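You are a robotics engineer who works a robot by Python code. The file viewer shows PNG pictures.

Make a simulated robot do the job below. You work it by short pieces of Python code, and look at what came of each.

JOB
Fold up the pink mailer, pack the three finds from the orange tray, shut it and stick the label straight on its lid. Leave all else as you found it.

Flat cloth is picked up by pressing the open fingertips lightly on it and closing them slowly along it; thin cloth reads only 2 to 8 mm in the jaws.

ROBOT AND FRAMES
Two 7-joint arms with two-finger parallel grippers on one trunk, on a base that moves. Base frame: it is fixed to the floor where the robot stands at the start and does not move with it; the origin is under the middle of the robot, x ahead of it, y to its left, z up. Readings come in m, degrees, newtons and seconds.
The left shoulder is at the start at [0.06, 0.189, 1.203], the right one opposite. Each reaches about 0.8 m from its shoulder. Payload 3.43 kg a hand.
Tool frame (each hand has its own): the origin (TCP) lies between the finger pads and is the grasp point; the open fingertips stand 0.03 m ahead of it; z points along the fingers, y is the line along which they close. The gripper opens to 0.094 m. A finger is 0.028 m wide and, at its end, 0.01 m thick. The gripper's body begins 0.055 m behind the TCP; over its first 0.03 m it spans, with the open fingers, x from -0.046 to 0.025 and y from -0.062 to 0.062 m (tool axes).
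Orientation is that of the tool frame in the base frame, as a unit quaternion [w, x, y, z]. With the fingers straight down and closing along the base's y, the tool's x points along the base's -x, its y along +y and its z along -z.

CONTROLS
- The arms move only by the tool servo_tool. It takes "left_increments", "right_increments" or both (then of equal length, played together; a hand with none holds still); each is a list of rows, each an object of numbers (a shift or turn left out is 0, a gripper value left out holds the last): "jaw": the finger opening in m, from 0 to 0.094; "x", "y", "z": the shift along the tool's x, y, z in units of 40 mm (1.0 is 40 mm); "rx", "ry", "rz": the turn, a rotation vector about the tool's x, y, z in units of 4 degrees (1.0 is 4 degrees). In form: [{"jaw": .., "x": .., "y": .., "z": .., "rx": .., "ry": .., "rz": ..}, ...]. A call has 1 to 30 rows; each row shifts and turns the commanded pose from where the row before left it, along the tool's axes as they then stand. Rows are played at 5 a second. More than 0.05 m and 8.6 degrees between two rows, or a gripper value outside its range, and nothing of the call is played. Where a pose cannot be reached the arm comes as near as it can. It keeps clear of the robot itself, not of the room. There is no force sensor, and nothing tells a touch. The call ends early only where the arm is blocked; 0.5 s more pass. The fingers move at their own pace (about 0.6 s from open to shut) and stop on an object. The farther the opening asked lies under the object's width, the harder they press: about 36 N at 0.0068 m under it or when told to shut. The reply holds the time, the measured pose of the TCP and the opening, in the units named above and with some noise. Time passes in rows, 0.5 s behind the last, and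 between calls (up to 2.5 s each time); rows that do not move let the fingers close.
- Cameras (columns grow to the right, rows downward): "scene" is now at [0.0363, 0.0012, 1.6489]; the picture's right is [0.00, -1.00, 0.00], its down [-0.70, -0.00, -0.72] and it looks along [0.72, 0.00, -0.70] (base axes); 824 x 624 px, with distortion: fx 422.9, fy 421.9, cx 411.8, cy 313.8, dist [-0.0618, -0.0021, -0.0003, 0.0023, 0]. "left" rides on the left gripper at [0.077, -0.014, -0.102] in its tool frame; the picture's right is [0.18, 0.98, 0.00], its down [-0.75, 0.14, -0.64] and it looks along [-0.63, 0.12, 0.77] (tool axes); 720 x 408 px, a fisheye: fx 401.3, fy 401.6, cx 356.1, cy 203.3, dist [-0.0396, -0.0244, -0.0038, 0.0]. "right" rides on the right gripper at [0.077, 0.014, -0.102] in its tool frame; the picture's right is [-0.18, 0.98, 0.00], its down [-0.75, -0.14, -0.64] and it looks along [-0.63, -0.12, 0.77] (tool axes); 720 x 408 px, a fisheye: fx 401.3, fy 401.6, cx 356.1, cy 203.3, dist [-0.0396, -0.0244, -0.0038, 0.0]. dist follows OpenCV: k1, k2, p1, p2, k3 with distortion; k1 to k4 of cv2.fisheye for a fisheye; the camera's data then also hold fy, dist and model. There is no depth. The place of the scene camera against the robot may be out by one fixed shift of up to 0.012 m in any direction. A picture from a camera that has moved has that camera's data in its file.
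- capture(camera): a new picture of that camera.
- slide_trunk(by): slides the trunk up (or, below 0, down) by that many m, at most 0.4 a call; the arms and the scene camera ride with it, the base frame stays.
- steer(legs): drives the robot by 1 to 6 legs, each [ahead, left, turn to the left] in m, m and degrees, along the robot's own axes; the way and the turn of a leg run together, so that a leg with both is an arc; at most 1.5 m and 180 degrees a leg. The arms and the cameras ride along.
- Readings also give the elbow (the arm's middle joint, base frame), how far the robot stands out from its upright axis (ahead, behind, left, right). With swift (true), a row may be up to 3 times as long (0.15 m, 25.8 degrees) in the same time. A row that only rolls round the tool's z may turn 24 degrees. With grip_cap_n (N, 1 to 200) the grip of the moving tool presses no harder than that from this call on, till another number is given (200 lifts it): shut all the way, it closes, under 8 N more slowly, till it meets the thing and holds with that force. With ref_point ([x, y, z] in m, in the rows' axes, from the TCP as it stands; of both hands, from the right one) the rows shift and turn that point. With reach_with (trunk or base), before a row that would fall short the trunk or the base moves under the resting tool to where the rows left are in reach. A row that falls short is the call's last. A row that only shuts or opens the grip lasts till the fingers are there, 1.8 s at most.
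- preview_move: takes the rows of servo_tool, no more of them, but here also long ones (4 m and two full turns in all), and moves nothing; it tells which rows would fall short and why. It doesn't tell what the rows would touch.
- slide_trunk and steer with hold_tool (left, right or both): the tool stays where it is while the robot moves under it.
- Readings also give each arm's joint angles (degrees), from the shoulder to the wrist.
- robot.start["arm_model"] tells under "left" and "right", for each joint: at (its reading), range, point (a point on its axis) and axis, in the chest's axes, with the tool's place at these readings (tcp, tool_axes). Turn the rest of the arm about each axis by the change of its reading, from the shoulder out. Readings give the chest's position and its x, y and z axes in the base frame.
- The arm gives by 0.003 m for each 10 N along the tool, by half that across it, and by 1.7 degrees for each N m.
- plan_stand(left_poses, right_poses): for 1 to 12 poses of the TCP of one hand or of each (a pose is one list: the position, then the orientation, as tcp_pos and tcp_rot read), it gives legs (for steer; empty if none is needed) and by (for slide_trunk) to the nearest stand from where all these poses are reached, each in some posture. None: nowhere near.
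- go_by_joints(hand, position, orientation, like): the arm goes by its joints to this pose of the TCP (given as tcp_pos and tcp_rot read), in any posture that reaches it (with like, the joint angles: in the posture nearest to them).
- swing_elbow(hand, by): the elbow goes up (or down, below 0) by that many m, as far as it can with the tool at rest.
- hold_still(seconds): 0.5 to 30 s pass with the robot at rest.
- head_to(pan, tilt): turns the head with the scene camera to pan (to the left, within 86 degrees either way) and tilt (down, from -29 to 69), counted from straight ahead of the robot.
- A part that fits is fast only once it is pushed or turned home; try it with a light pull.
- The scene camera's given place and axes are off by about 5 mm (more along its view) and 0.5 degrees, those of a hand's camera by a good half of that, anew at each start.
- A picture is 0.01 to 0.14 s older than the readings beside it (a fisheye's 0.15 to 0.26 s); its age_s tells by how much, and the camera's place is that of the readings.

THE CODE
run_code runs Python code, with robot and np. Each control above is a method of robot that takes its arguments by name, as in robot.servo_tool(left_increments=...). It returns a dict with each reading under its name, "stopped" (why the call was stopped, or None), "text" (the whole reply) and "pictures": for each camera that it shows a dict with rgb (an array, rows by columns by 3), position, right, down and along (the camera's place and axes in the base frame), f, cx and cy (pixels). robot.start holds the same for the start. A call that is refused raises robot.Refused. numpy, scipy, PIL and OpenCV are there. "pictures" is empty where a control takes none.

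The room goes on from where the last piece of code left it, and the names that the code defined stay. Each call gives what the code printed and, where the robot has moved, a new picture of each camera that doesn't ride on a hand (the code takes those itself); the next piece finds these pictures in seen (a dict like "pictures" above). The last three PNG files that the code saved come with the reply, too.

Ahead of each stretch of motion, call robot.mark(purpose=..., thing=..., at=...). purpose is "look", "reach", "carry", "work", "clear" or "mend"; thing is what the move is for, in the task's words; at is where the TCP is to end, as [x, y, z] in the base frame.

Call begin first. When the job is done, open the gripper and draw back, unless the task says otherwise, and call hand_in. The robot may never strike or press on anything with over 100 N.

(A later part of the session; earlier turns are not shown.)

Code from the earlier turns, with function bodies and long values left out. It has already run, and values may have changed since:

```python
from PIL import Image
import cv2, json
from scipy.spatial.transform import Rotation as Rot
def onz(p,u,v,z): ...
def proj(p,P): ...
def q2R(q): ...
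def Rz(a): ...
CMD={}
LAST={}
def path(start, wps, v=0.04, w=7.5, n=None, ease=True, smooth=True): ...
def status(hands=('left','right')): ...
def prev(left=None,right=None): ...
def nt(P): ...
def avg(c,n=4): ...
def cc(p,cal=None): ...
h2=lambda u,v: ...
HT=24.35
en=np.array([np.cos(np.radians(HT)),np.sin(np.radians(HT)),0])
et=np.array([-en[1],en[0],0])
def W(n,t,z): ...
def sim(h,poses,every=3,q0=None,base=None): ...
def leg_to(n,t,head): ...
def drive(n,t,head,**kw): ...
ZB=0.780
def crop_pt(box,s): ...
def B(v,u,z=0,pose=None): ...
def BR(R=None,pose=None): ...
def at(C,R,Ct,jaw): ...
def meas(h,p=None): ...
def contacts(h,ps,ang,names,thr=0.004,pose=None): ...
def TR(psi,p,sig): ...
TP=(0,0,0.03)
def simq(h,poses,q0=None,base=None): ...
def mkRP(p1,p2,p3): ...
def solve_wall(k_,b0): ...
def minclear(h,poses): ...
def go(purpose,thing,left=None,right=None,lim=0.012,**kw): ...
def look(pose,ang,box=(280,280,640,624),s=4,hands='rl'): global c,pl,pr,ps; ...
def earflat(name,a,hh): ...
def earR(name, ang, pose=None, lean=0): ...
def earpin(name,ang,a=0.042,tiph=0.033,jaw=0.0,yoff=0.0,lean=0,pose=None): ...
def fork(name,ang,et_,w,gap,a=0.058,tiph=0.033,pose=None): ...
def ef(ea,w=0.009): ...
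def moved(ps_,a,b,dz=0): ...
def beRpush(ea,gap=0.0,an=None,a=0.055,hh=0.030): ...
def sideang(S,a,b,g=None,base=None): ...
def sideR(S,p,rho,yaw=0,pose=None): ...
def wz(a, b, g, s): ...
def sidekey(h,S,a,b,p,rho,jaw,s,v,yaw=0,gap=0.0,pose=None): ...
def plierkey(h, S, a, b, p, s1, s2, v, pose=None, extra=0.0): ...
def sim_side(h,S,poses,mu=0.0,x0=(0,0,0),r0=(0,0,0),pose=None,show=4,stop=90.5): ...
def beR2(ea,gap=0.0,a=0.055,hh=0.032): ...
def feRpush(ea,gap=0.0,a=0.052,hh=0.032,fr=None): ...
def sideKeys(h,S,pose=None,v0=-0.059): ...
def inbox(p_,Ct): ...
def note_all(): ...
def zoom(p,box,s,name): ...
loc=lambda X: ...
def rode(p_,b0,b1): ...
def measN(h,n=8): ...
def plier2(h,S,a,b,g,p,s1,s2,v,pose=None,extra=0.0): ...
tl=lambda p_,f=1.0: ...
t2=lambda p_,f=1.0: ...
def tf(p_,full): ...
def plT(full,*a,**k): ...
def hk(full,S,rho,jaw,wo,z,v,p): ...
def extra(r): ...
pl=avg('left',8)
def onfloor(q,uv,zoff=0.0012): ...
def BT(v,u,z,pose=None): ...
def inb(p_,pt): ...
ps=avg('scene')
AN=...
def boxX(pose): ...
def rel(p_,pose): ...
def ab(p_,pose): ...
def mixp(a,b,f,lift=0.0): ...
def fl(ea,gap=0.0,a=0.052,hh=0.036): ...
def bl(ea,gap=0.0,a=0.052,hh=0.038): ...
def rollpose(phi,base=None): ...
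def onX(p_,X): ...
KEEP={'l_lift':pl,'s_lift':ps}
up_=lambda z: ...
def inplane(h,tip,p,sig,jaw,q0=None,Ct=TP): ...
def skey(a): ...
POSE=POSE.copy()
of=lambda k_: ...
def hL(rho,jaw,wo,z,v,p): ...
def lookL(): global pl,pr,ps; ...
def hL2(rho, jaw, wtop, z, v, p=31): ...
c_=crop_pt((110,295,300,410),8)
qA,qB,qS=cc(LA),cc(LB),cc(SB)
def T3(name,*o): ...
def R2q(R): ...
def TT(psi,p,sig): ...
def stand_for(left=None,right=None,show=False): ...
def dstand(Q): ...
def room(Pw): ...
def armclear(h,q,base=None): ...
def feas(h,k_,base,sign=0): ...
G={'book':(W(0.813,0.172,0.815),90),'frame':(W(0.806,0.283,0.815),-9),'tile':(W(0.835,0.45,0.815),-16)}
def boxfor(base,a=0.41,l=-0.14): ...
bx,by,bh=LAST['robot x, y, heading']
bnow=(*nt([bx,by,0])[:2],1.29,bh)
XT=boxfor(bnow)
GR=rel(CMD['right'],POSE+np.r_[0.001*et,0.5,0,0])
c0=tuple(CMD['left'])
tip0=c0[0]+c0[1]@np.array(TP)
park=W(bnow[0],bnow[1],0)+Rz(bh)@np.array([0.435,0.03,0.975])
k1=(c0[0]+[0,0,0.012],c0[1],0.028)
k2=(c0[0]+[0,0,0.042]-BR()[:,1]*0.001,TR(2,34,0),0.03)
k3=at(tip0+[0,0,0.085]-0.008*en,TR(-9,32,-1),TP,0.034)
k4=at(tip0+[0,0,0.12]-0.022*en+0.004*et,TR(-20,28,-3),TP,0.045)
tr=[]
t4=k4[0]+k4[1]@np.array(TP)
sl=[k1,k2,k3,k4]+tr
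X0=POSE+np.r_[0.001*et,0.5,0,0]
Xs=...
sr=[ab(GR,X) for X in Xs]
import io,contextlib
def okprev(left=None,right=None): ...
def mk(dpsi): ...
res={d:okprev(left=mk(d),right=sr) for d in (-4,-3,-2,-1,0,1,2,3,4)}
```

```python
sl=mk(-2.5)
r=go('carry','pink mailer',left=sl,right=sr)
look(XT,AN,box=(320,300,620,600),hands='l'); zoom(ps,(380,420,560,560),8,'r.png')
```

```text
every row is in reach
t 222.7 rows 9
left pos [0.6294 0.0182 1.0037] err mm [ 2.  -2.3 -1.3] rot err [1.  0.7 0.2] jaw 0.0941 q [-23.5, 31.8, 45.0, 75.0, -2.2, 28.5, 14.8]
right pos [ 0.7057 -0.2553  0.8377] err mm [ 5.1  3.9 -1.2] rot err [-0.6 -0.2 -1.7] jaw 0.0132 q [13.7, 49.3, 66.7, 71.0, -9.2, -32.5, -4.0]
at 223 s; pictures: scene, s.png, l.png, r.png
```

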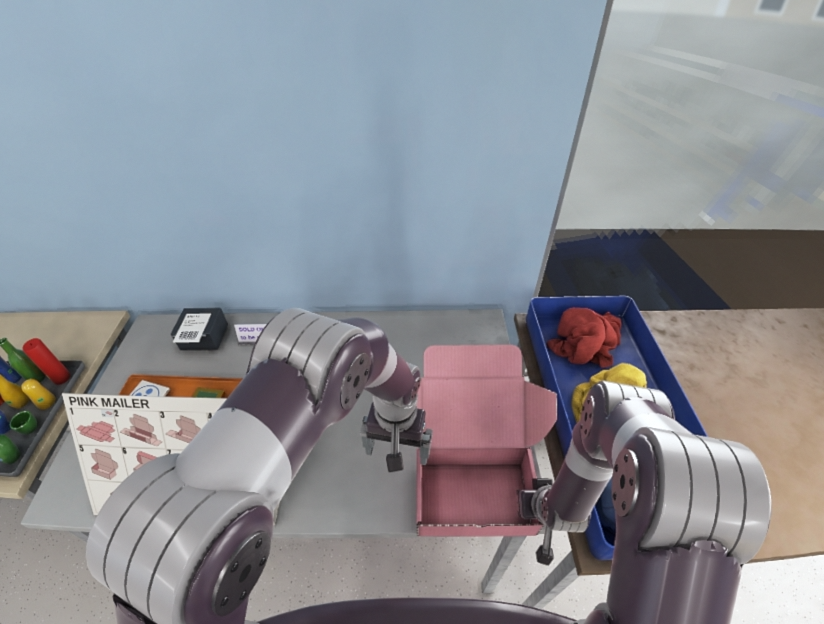

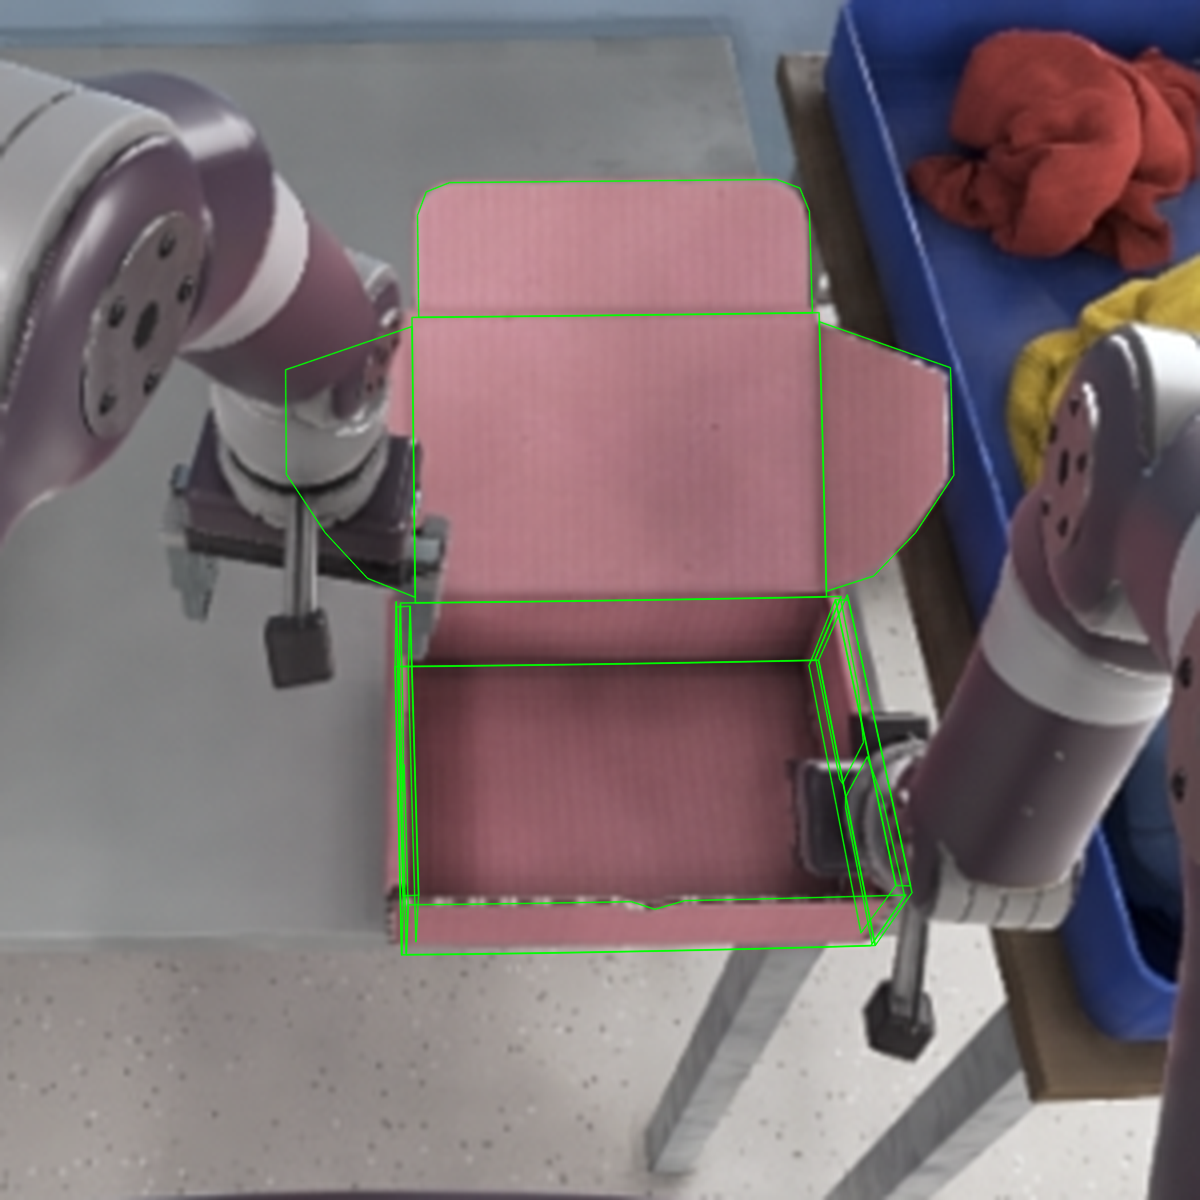

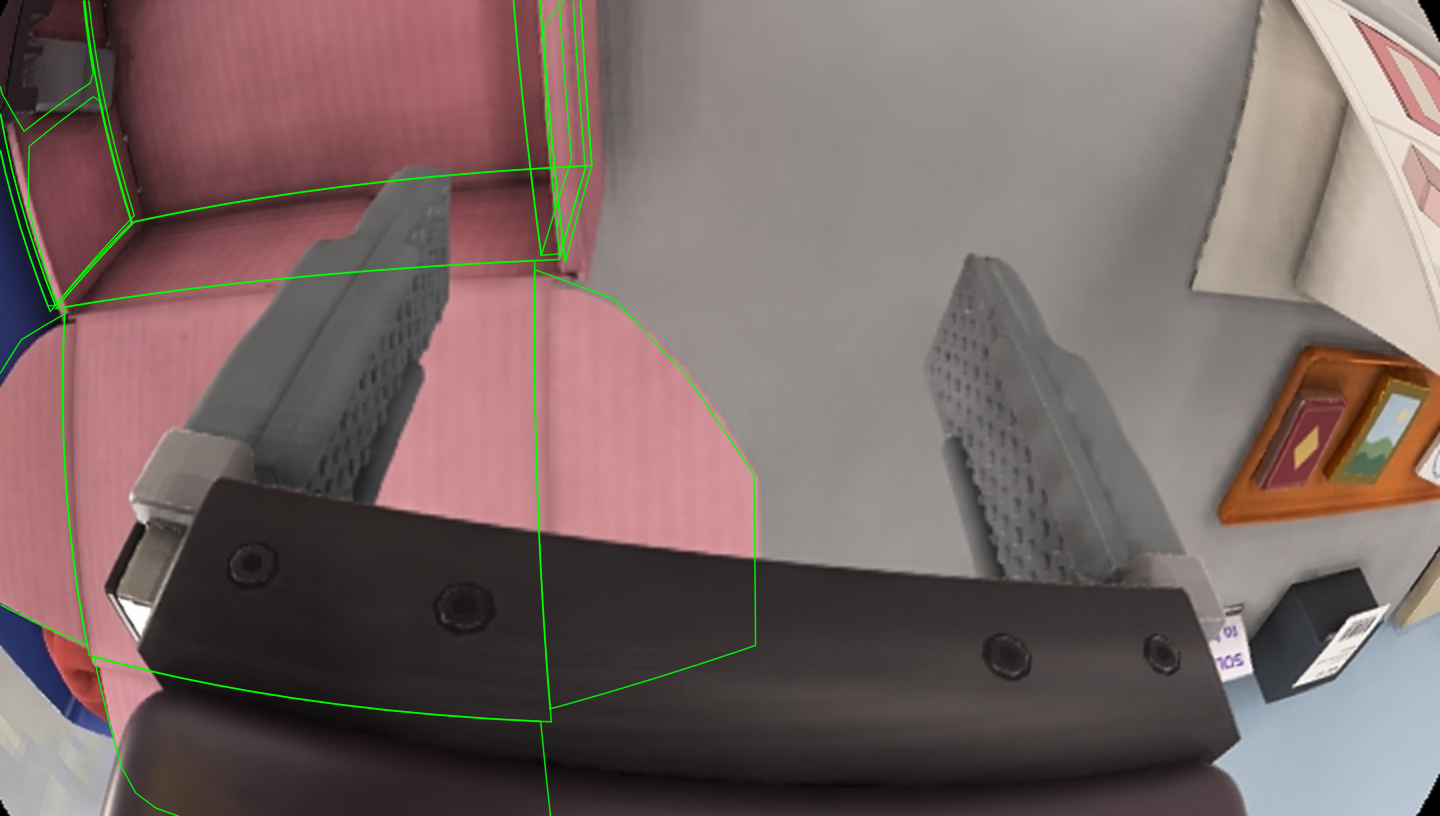

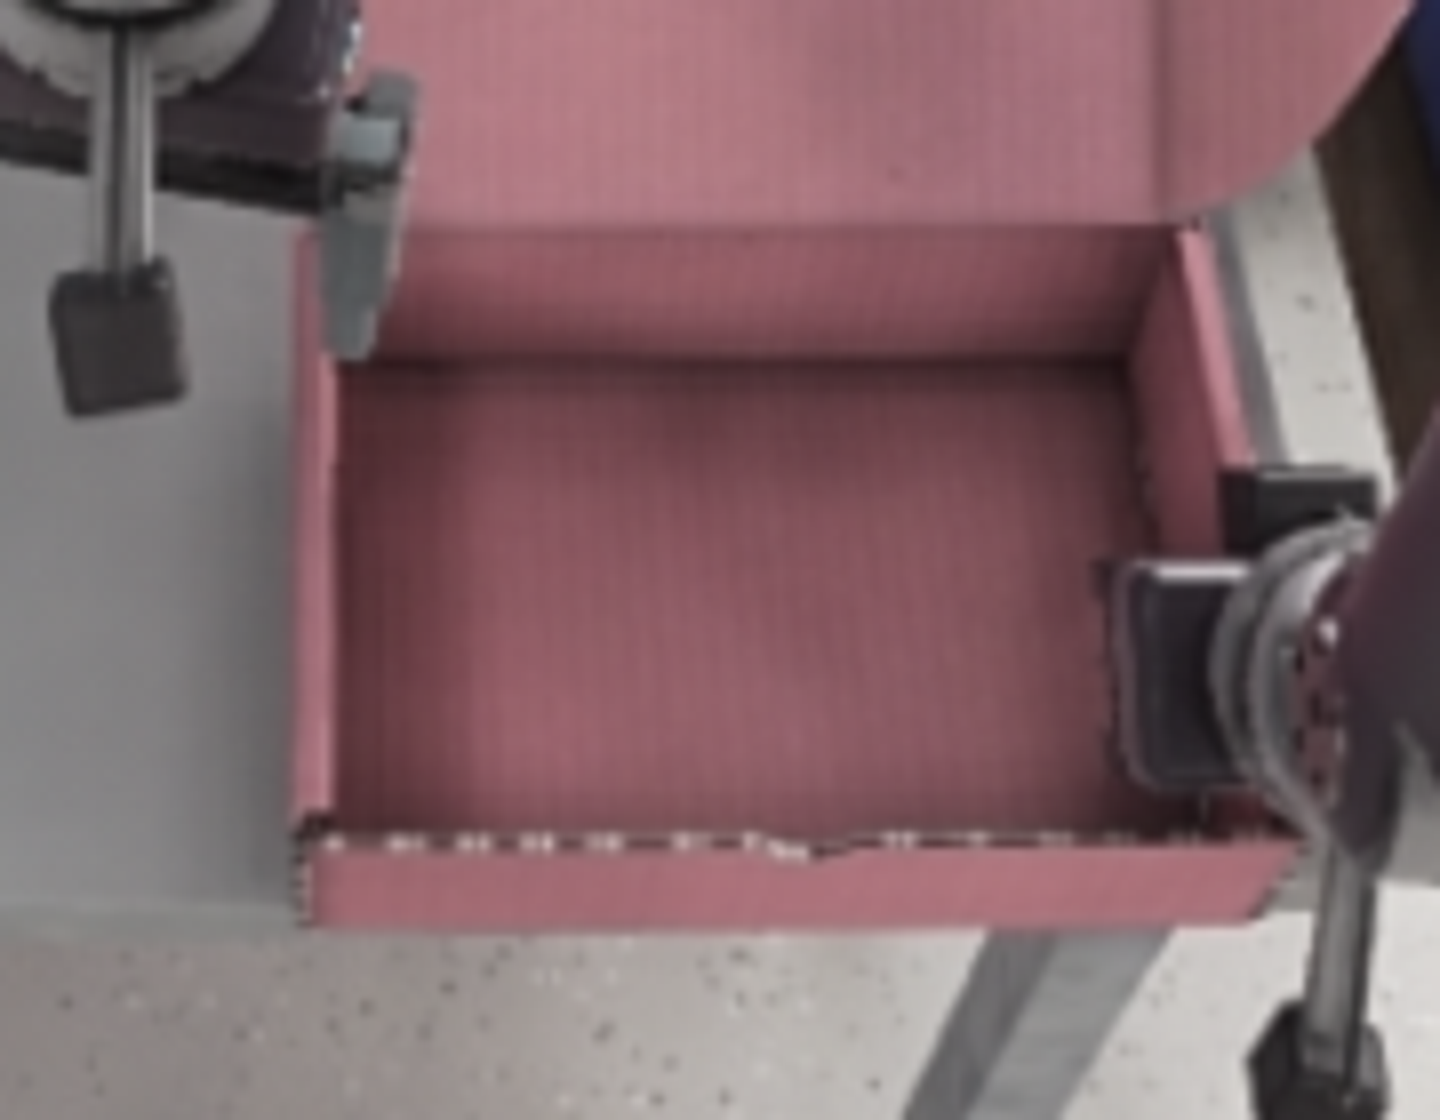

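```python
KEEP['l_park']=pl; KEEP['s_park']=ps
leg=leg_to(0.295,0.015,HT-20); print(leg)
b0=np.array(LAST['robot x, y, heading'],float); b=b0.copy(); worst={}
for i in range(10):
    hh=np.radians(b[2]+leg[2]/20); b=b+np.array([(leg[0]*np.cos(hh)-leg[1]*np.sin(hh))/10,(leg[0]*np.sin(hh)+leg[1]*np.cos(hh))/10,leg[2]/10])
    for h in ('left','right'):
        for k,v in minclear(h,[rode(CMD[h],b0,b)]).items(): worst[(h,)+k]=min(worst.get((h,)+k,9),v)
        for k,v in armclear(h,LAST[h+'_joint angles'],(*nt([b[0],b[1],0])[:2],1.293,b[2])).items(): worst[(h,k,'arm')]=min(worst.get((h,k,'arm'),9),v)
print({k:round(v,3) for k,v in worst.items() if v<0.08}, nt([b[0],b[1],0]))
if min(v for k,v in worst.items() if k[1]!='table')>0.03:
    robot.mark(purpose='carry',thing='pink mailer',at=list(map(float,rode(CMD['right'],b0,b)[0])))
    t0=LAST['clock']; oldC={h:list(CMD[h]) for h in CMD}; oldM={h:(np.array(LAST[h+'_tcp_pos']),q2R(LAST[h+'_tcp_rot']),0) for h in CMD}
    r=drive(0.295,0.015,HT-20); extra(r); print(LAST['clock']-t0); status()
```

```text
[0.09823645479920624, 0.30664844512025186, -19.75]
{('right', 'table', 'finger'): 0.03, ('right', 'bin', 'body'): 0.076} [0.295 0.015 0.   ]
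stopped None base nt [0.2958 0.0155 0.    ] 5.3 chest [0.2664, 0.1332, 1.294] [0.485, 0.259, 0.272, 0.307]
['clock: 225.0']
2.3000000000000114
left pos [0.6933 0.1999 1.004 ] err mm [0. 0. 0.] rot err [0. 0. 0.] jaw 0.0941 q [-23.5, 31.8, 45.0, 75.0, -2.2, 28.4, 14.8]
right pos [ 0.6754 -0.0838  0.8391] err mm [0. 0. 0.] rot err [0. 0. 0.] jaw 0.0132 q [13.8, 49.2, 66.9, 71.2, -9.3, -32.7, -4.1]
at 225 s; pictures: scene
```

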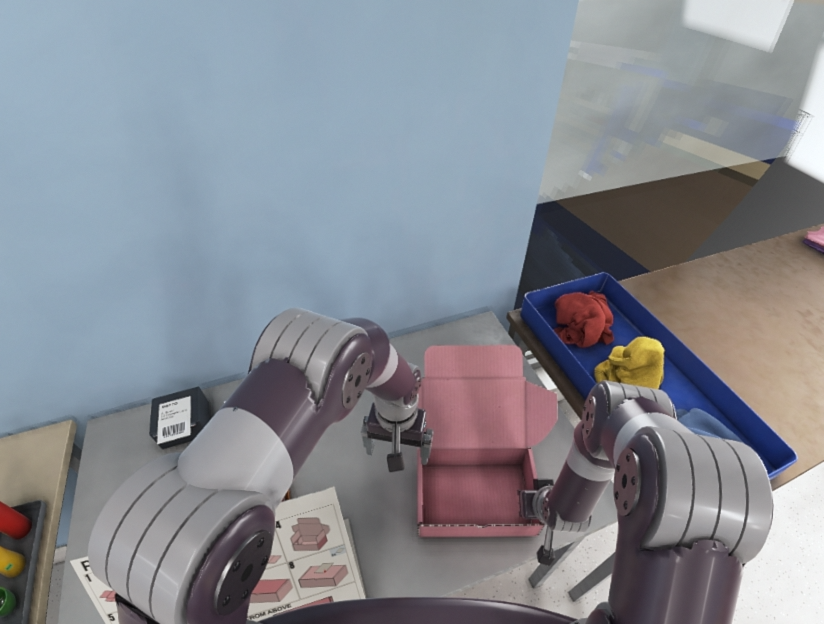

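```python
CMD['left'][2]=0.094; CMD['right'][2]=0.006
b1=np.array(LAST['robot x, y, heading'],float)
XB=np.r_[rode((XT[:3],np.eye(3),0),b0,b1)[0],XT[3]+b1[2]-b0[2],0,0]; print(nt(XB[:3]),XB[3]-HT)
look(XB,AN,box=(320,300,620,600),hands='l'); KEEP['l_B']=pl; KEEP['s_B']=ps
zoom(ps,(140,375,220,460),12,'r.png')
LABEL=np.array([W(0.981,0.401,0.855),W(0.981,0.326,0.855),W(1.094,0.326,0.855),W(1.094,0.401,0.855)])
print((proj(cc(ps),LABEL)+0.5-[140,375])*12)
```

```text
[ 0.6377 -0.2506  0.796 ] -19.05
[[216.52   806.6323]
 [607.8487 697.6862]
 [609.9628 245.6722]
 [244.861  342.8114]]
at 225 s; pictures: s.png, l.png, r.png
```

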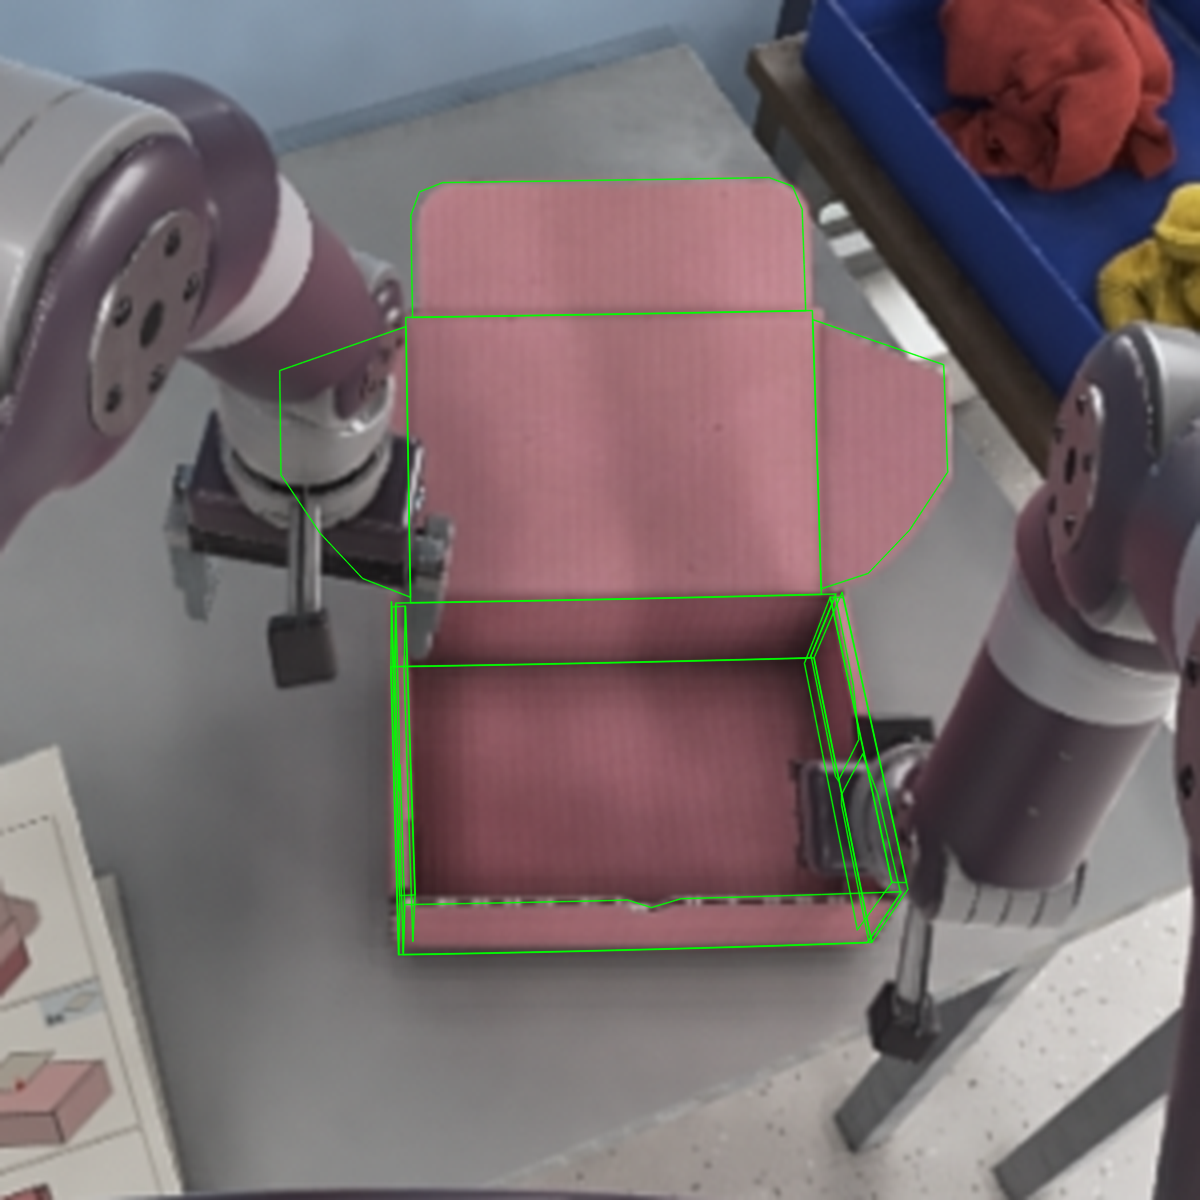

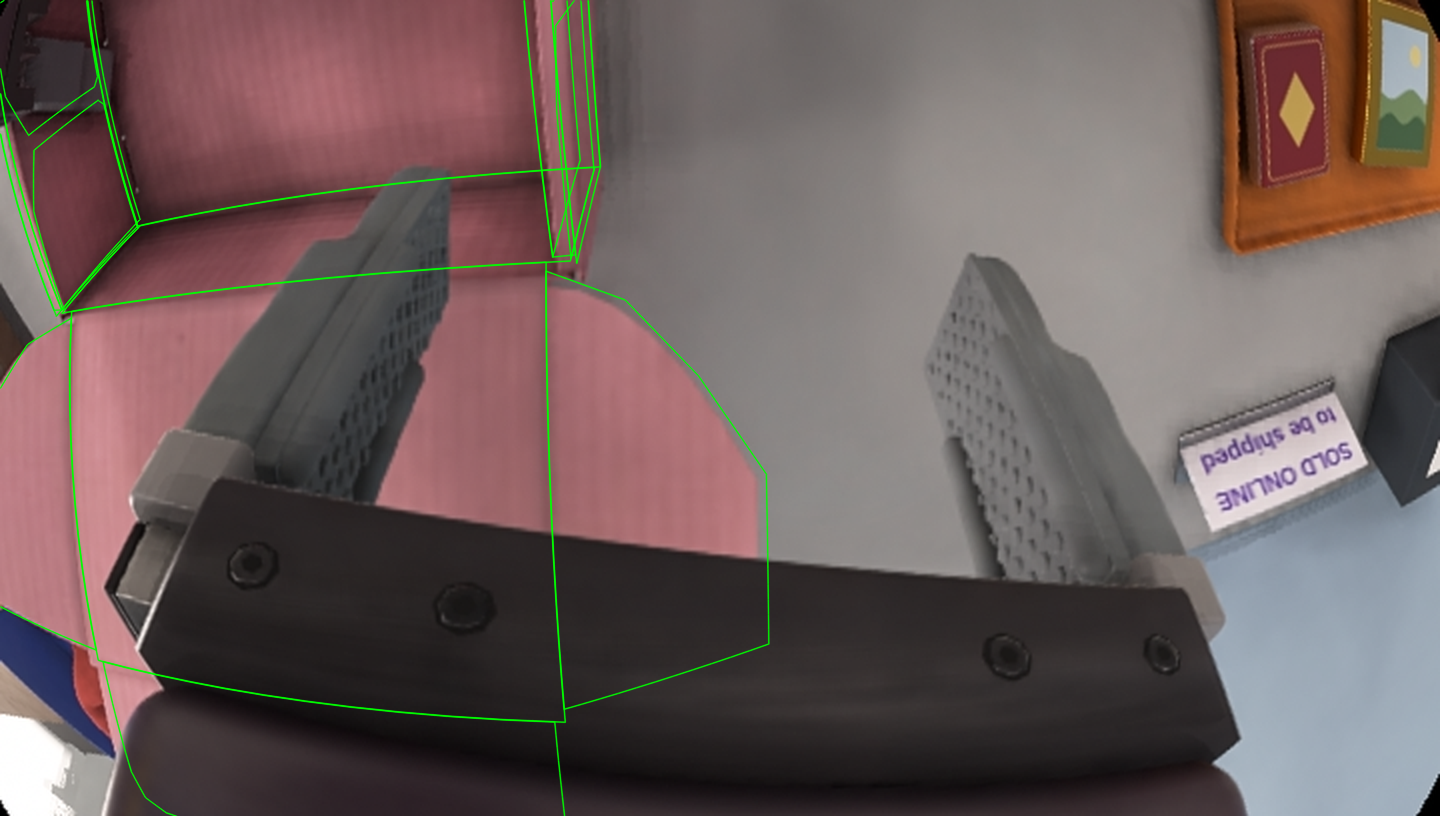

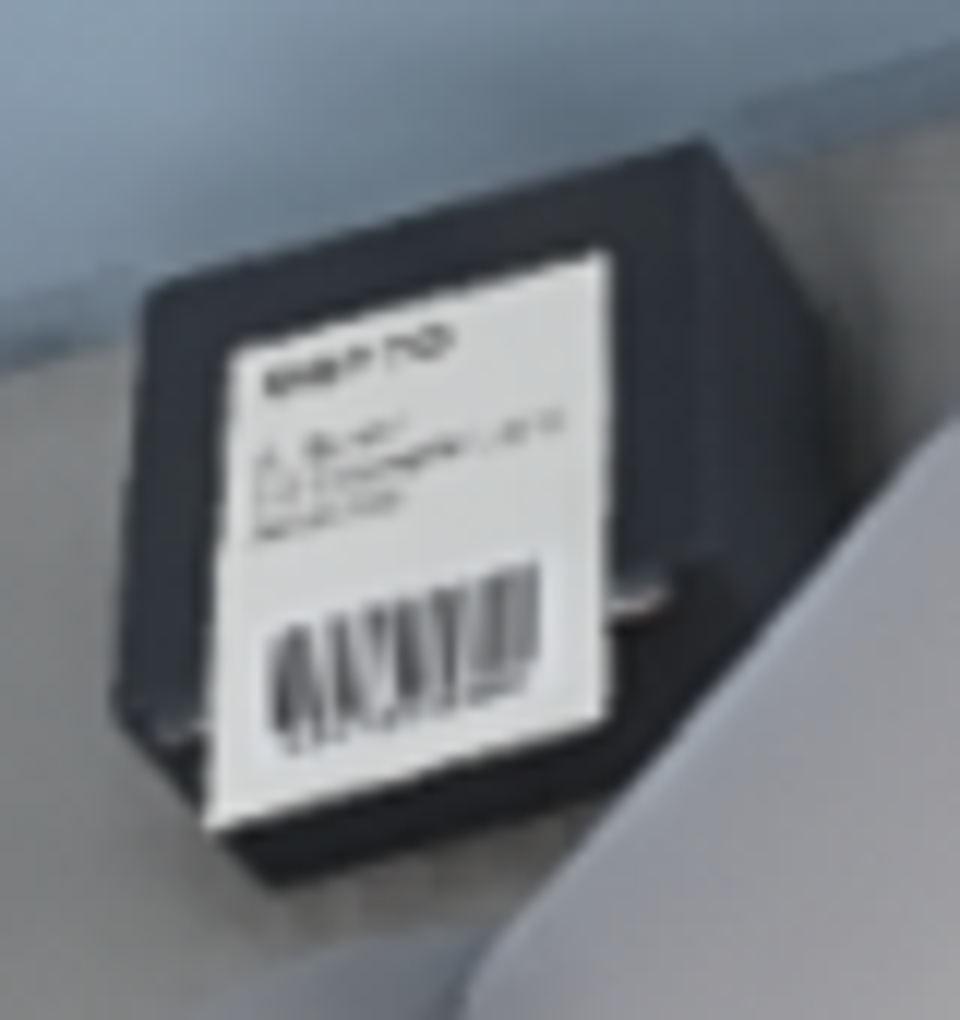

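```python
zoom(KEEP['l_B'],(600,0,720,130),9,'a.png'); zoom(KEEP['l_park'],(600,160,720,275),10,'b.png')
```

```text
at 225 s; pictures: a.png, b.png
```

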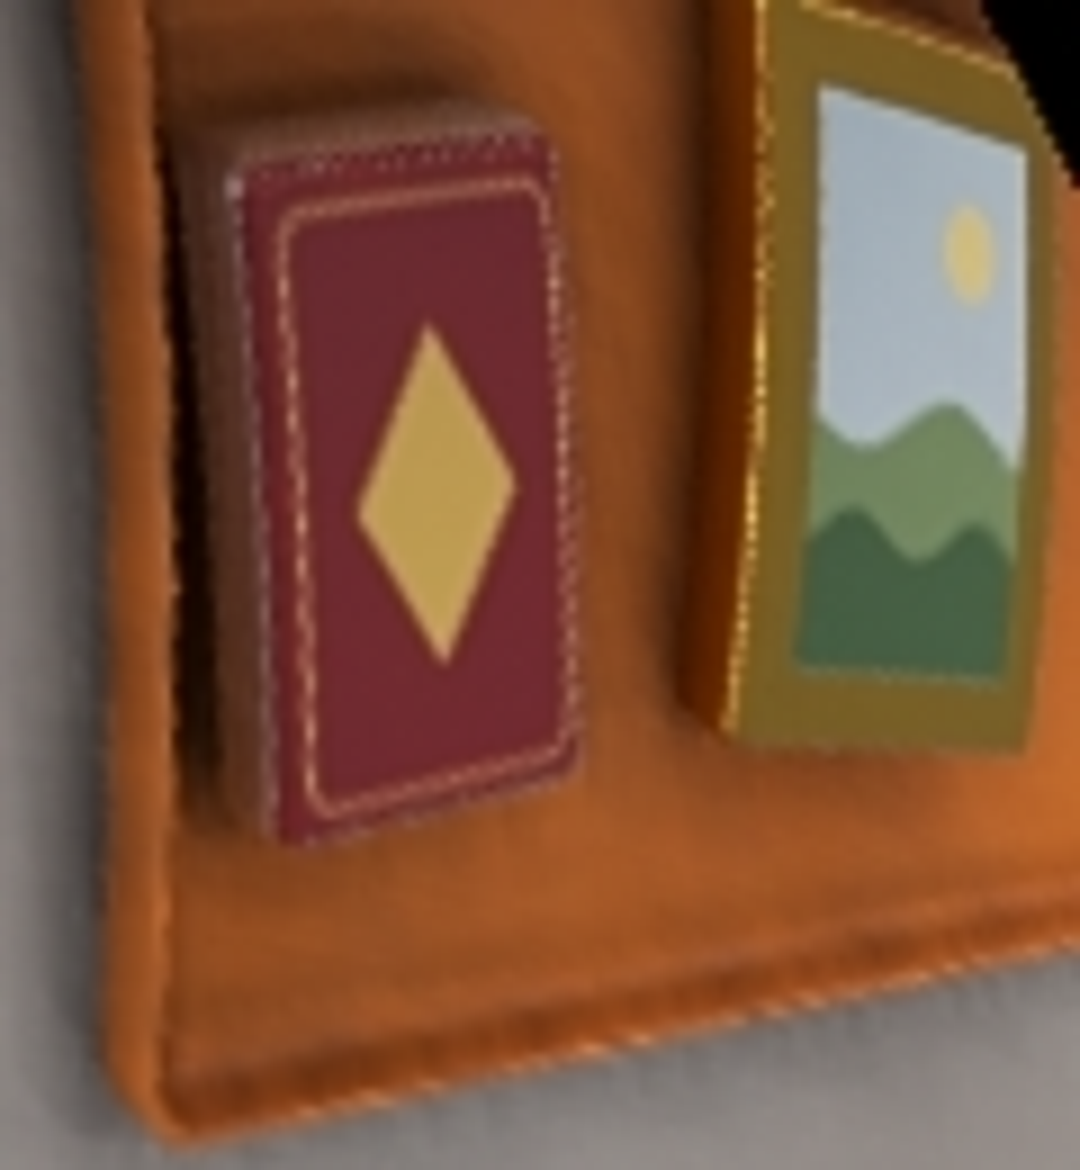

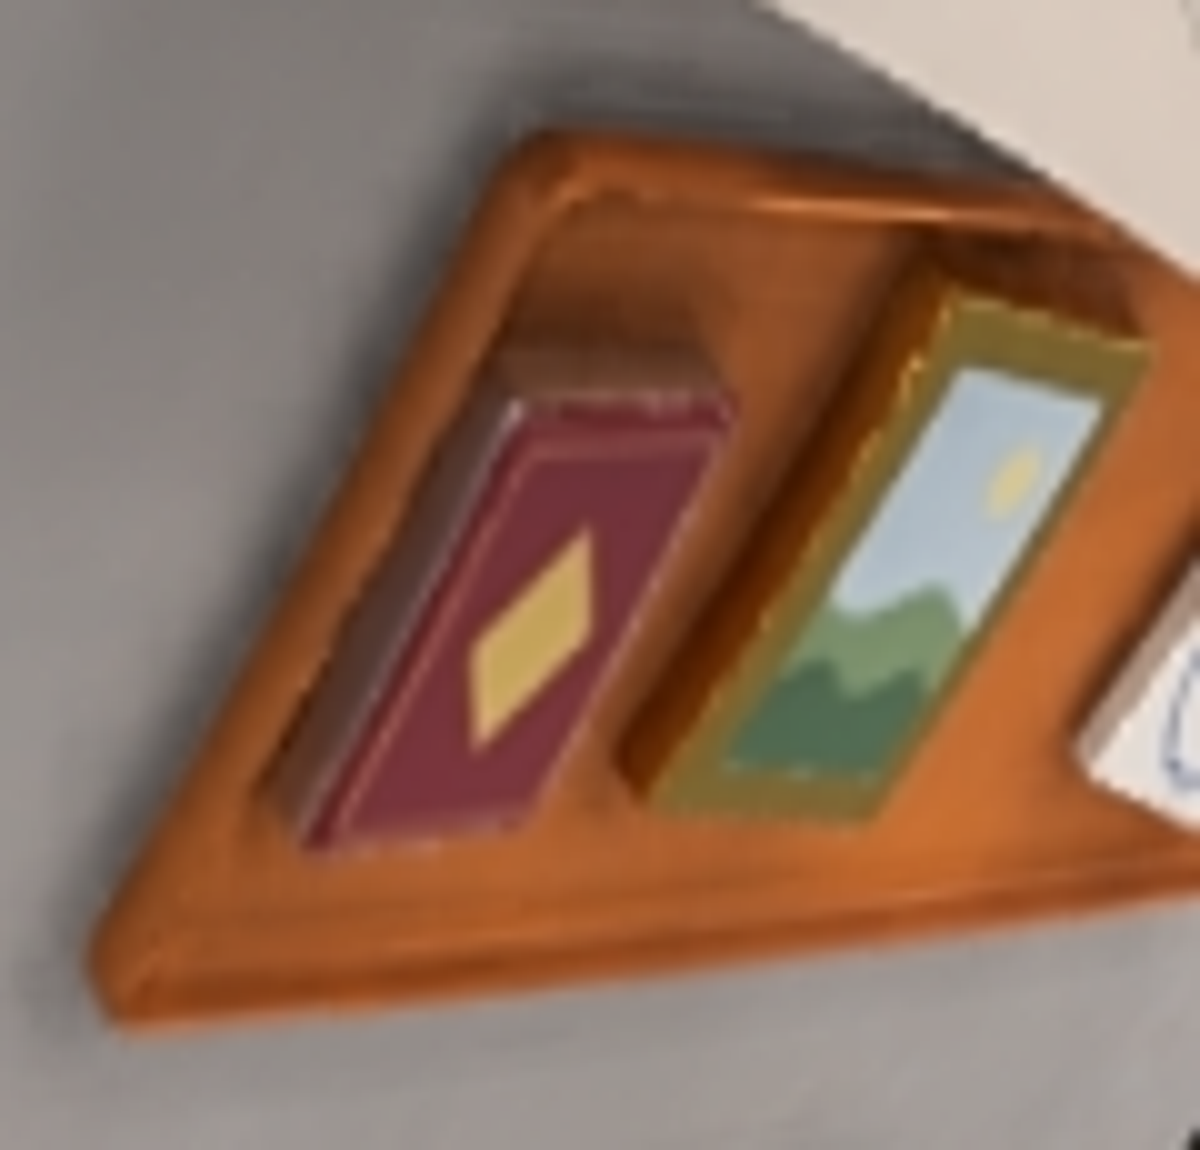

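```python
e_=crop_pt((600,0,720,130),9); f_=crop_pt((600,160,720,275),10); qE,qF=cc(KEEP['l_B']),cc(KEEP['l_park'])
T3('frame BR',(qE,e_(730,740)),(qF,f_(647,808)),(qS,c_(915,762)))
T3('frame BL',(qE,e_(1025,755)),(qF,f_(870,822)),(qS,c_(702,738)))
T3('book BR',(qE,e_(268,853)),(qF,f_(297,857)),(qS,c_(1160,765)))
T3('book BL',(qE,e_(585,772)),(qF,f_(532,825)),(qS,c_(1010,762)))
T3('book FR',(qE,e_(230,172)),(qF,f_(512,402)))
T3('book FL',(qE,e_(555,122)),(qF,f_(742,395)))
T3('pic FR',(qE,e_(820,85)),(qF,f_(958,366))); T3('pic FL',(qE,e_(1027,153)),(qF,f_(1102,405)))
T3('tile BR',(qF,f_(1085,772)),(qS,c_(482,745)))
for nme,uv in (('frame FR',f_(948,290)),('frame FL',f_(1152,347)),('BR',f_(647,808)),('BL',f_(870,822))): print(nme,np.round(nt(onz(qF,*uv,0.796)),4))
T3('frame BR foot',(qE,e_(678,705)),(qF,f_(615,768)))
Gf=(W(0.812,0.283,0.93),TT(0,0,-9),0.094)
sl=path(CMD['left'],[(W(0.775,-0.04,0.985),TT(0,0,-24),0.094),(W(0.818,0.08,0.965),TT(0,0,-18),0.094),(W(0.822,0.20,0.945),TT(0,0,-12),0.094),(W(0.818,0.278,0.90),TT(0,0,-9),0.094)],v=0.045)
print(len(sl),{k:round(v,3) for k,v in minclear('left',sl).items() if v<0.08})
Q,w_=simq('left',sl); print(w_,[round(armclear('left',q)['sheet'],3) for q in Q]); print(okprev(left=sl))
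```

```text
frame BR [0.8541 0.2355 0.795 ] [0.0005, 0.0003, 0.0003]
frame BL [0.8668 0.315  0.7934] [0.0008, 0.0004, 0.0011]
book BR [0.8538 0.1491 0.7954] [0.0021, 0.0011, 0.0016]
book BL [0.8513 0.2009 0.7985] [0.0001, 0.0005, 0.0005]
book FR [0.7695 0.145  0.7964] [0.0002, 0.0002]
book FL [0.7673 0.1982 0.7981] [0.0009, 0.0009]
pic FR [0.7637 0.2572 0.7974] [0.0007, 0.0007]
pic FL [0.7731 0.3149 0.7966] [0.0007, 0.0007]
tile BR [0.8626 0.3923 0.7939] [0.0004, 0.0004]
frame FR [0.7509 0.2446 0.796 ]
frame FL [0.7621 0.3237 0.796 ]
BR [0.853  0.2345 0.796 ]
BL [0.8644 0.311  0.796 ]
frame BR foot [0.851  0.2293 0.7888] [0.0002, 0.0002]
11 {('sheet', 'body'): 0.041}
0.07868504246260126 [0.116, 0.111, 0.106, 0.11, 0.119, 0.126, 0.125, 0.12, 0.116, 0.107, 0.104]
True
at 225 s; pictures: scene
```

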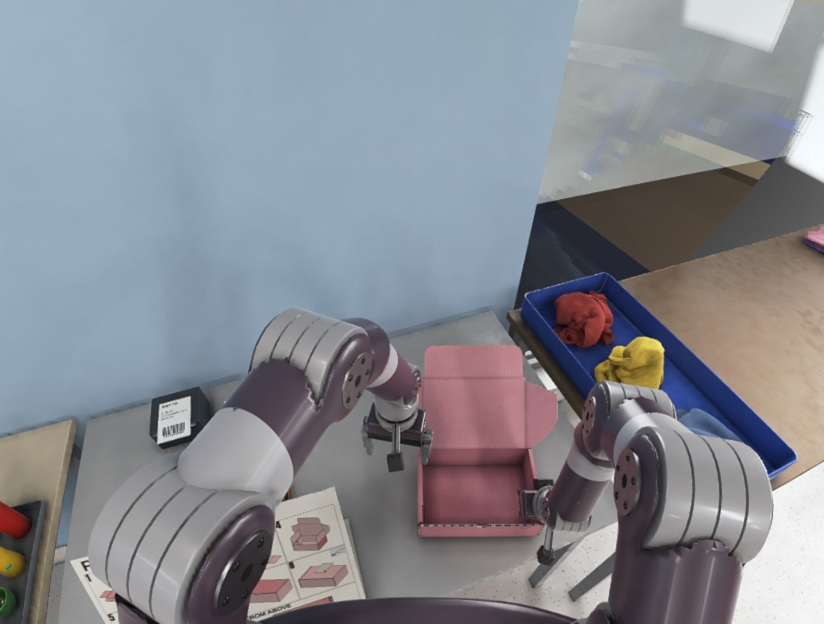

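```python
sl=path(CMD['left'],[(W(0.775,-0.04,0.985),TT(0,0,-24),0.094),(W(0.82,0.08,0.965),TT(0,0,-17),0.094),(W(0.824,0.20,0.935),TT(0,0,-10),0.094),(W(0.815,0.272,0.89),TT(0,0,-6.5),0.094),(W(0.813,0.279,0.865),TT(0,0,-6.5),0.094)],v=0.045)
r0=CMD['right']; zdown=r0[0][2]-0.8225; print(zdown)
sr=[(r0[0]-[0,0,zdown*f],r0[1],0.006) for f in (0.3,0.65,0.9,1)]
print({k:round(v,3) for k,v in minclear('left',sl).items() if v<0.06})
r=go('reach','picture frame',left=sl,right=sr,main='left')
pl=avg('left'); ps=avg('scene'); KEEP['l_fr']=pl; KEEP['s_fr']=ps
def poly_over(p,polys,name,s=2,box=None):
    q=cc(p); x0,y0,x1,y1=box or (0,0,p['rgb'].shape[1],p['rgb'].shape[0])
    im=np.array(Image.fromarray(p['rgb']).crop((x0,y0,x1,y1)).resize((int((x1-x0)*s),int((y1-y0)*s)),Image.LANCZOS))
    for Pw in polys:
        Pw=np.array(Pw)
        for i in range(len(Pw)):
            a,b=Pw[i],Pw[(i+1)%len(Pw)]; uv=(proj(q,a+(b-a)*np.linspace(0,1,10)[:,None])+0.5-[x0,y0])*s-0.5
            if np.abs(uv).max()<4000: cv2.polylines(im,[np.round(uv*16).astype(np.int32)],False,(0,255,0),1,cv2.LINE_AA,4)
    Image.fromarray(im).save(name)
def rect(n,t,z,ln,lt,a): 
    c_,s_=np.cos(np.radians(a)),np.sin(np.radians(a)); return [W(n+x*c_-y*s_,t+x*s_+y*c_,z) for x,y in ((ln/2,lt/2),(ln/2,-lt/2),(-ln/2,-lt/2),(-ln/2,lt/2))]
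poly_over(pl,[rect(0.808,0.2795,0.795,0.104,0.080,-6.5),rect(0.8105,0.173,0.798,0.084,0.053,2.5),LABEL],'l.png')
```

```text
0.016599999999999948
{('table', 'finger'): 0.059, ('sheet', 'body'): 0.031}
every row is in reach
t 228.6 rows 12
left pos [0.626  0.5941 0.8621] err mm [ 0.4  4.7 -2.9] rot err [-0.2  0.3 -0.1] jaw 0.0941 q [35.0, 59.2, 42.5, 58.0, 0.1, 20.6, -22.4]
right pos [ 0.677  -0.0834  0.8227] err mm [1.6 0.4 0.2] rot err [ 0.1  0.  -0.1] jaw 0.0132 q [14.4, 53.2, 66.0, 68.1, -10.0, -32.8, -3.9]
at 229 s; pictures: scene, l.png
```

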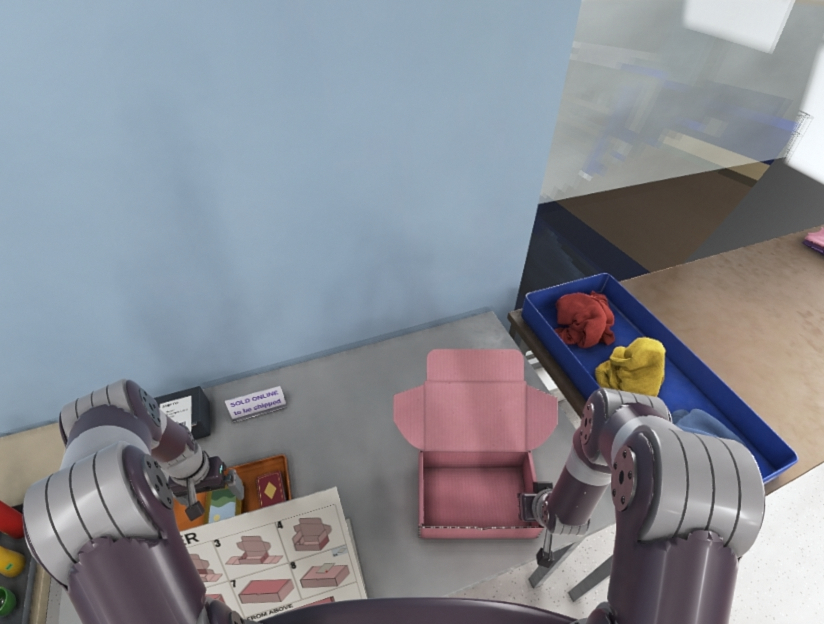

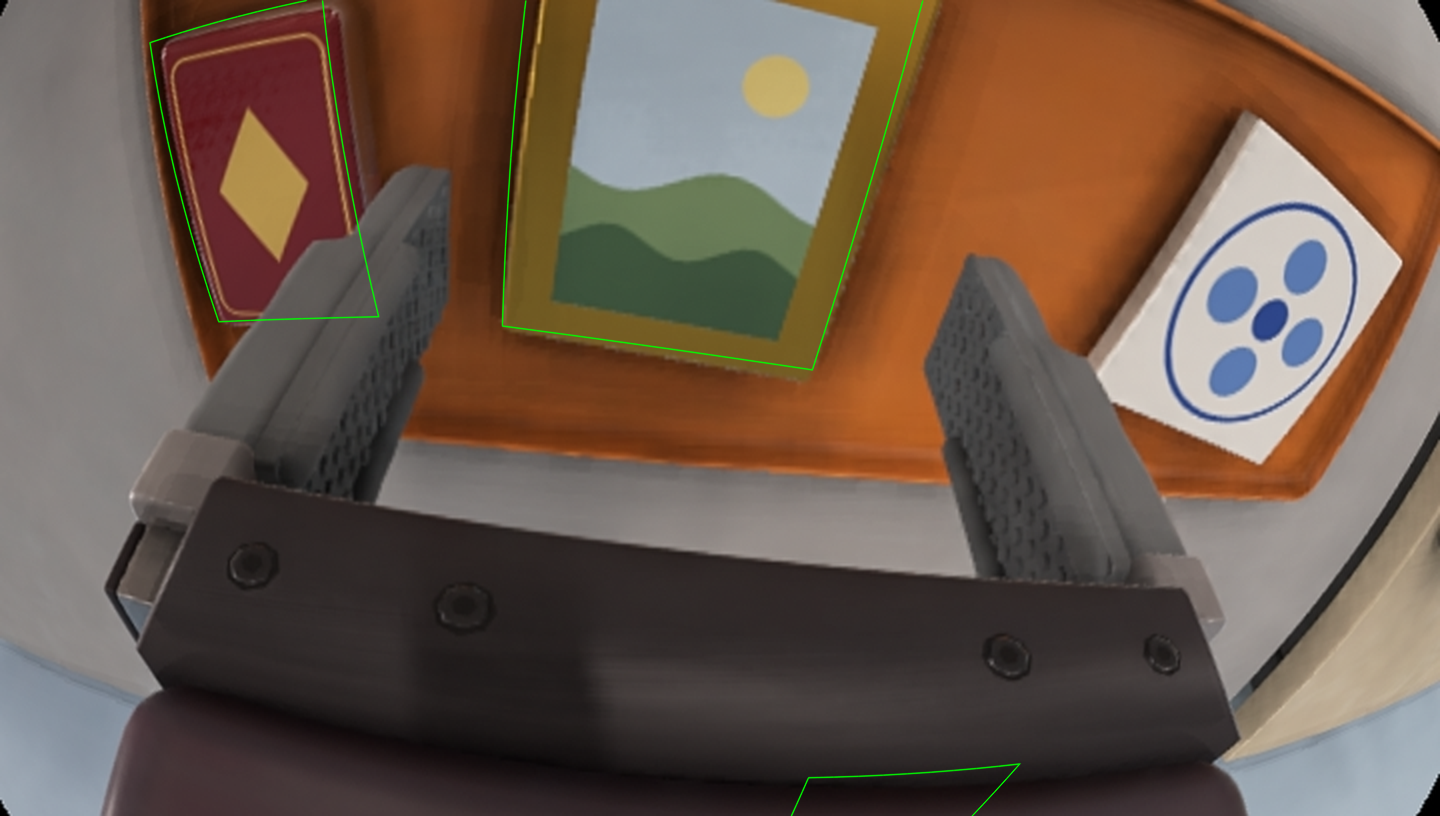

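```python
q=cc(pl); m=meas('left',pl); print('hand',np.round(nt(m[0]),4),'err nt',np.round(nt(m[0]-CMD['left'][0])*1000,1))
for z in (0.795,):
    for nme,uv in (('fr BR',(501,333)),('fr BL',(805,383)),('fr R',(541,10)),('fr L',(939,8)),('tile FR',(1257,113)),('tile FL',(1403,264)),('tile BL',(1262,463)),('tile back',(1115,402)),('tile right',(1100,368)),('tile foot',(1243,112)),('tray BL',(1305,498)),('tray L',(1400,340))):
        print(nme,np.round(nt(onz(q,*h2(*uv),z)),4))
for nme,uv in (('book FR',(160,45)),('book FL',(338,4)),('book BR',(222,324)),('d1',(248,107)),('d2',(278,262))): print(nme,np.round(nt(onz(q,*h2(*uv),0.798)),4))
T3('tile BL',(q,h2(1262,463)),(qS,c_(266,678))); T3('frame BL',(q,h2(805,383)),(qE,e_(1025,755)),(qS,c_(702,738))); T3('sun',(q,h2(776,87)),(qE,e_(970,255)),(qF,f_(1014,482)))
```

```text
hand [0.8148 0.2826 0.8623] err nt [ 1.8  3.6 -2.7]
fr BR [0.8575 0.2334 0.795 ]
fr BL [0.8688 0.3122 0.795 ]
fr R [0.775  0.2466 0.795 ]
fr L [0.768  0.3283 0.795 ]
tile FR [0.773  0.4195 0.795 ]
tile FL [0.802 0.513 0.795]
tile BL [0.8919 0.4861 0.795 ]
tile back [0.8689 0.4066 0.795 ]
tile right [0.8572 0.3963 0.795 ]
tile foot [0.7741 0.4145 0.795 ]
tray BL [0.9104 0.5268 0.795 ]
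tray L [0.8312 0.5331 0.795 ]
book FR [0.7712 0.1484 0.798 ]
book FL [0.7696 0.2016 0.798 ]
book BR [0.8546 0.1495 0.798 ]
d1 [0.7919 0.1743 0.798 ]
d2 [0.8349 0.1746 0.798 ]
tile BL [0.8845 0.4765 0.8026] [0.0003, 0.0003]
frame BL [0.8656 0.3123 0.7963] [0.0018, 0.0007, 0.0022]
sun [0.789  0.2961 0.7962] [0.001, 0.0008, 0.0002]
at 229 s; pictures: none, as the robot has not moved
```

```python
g=(W(0.8122,0.277,0.8185),TT(0,0,-8.5),0.094)
sl=path(CMD['left'],[g],v=0.02)
print({k:round(v,3) for k,v in minclear('left',sl).items() if v<0.06})
r=go('reach','picture frame',left=sl)
pl=avg('left'); KEEP['l_fr2']=pl; m=meas('left',pl); print(np.round(nt(m[0]),4))
poly_over(pl,[rect(0.8118,0.281,0.796,0.104,0.080,-8.5)],'l.png')
r=go('reach','picture frame',left=[(g[0],g[1],0.073)])
```

```text
{('table', 'finger'): 0.012, ('sheet', 'body'): 0.023}
every row is in reach
t 229.8 rows 4
left pos [0.6267 0.5895 0.8185] err mm [1.  2.3 0. ] rot err [-0.4  0.3  0.2] jaw 0.0941 q [34.6, 69.1, 40.0, 51.4, 0.5, 20.0, -23.8]
[0.815  0.2771 0.8183]
every row is in reach
t 230.7 rows 1
left pos [0.6279 0.5901 0.8174] err mm [ 2.2  2.9 -1.1] rot err [-0.3  0.3  0.2] jaw 0.0796 q [34.6, 69.2, 39.8, 51.2, 0.3, 20.2, -23.6]
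at 231 s; pictures: scene, l.png
```

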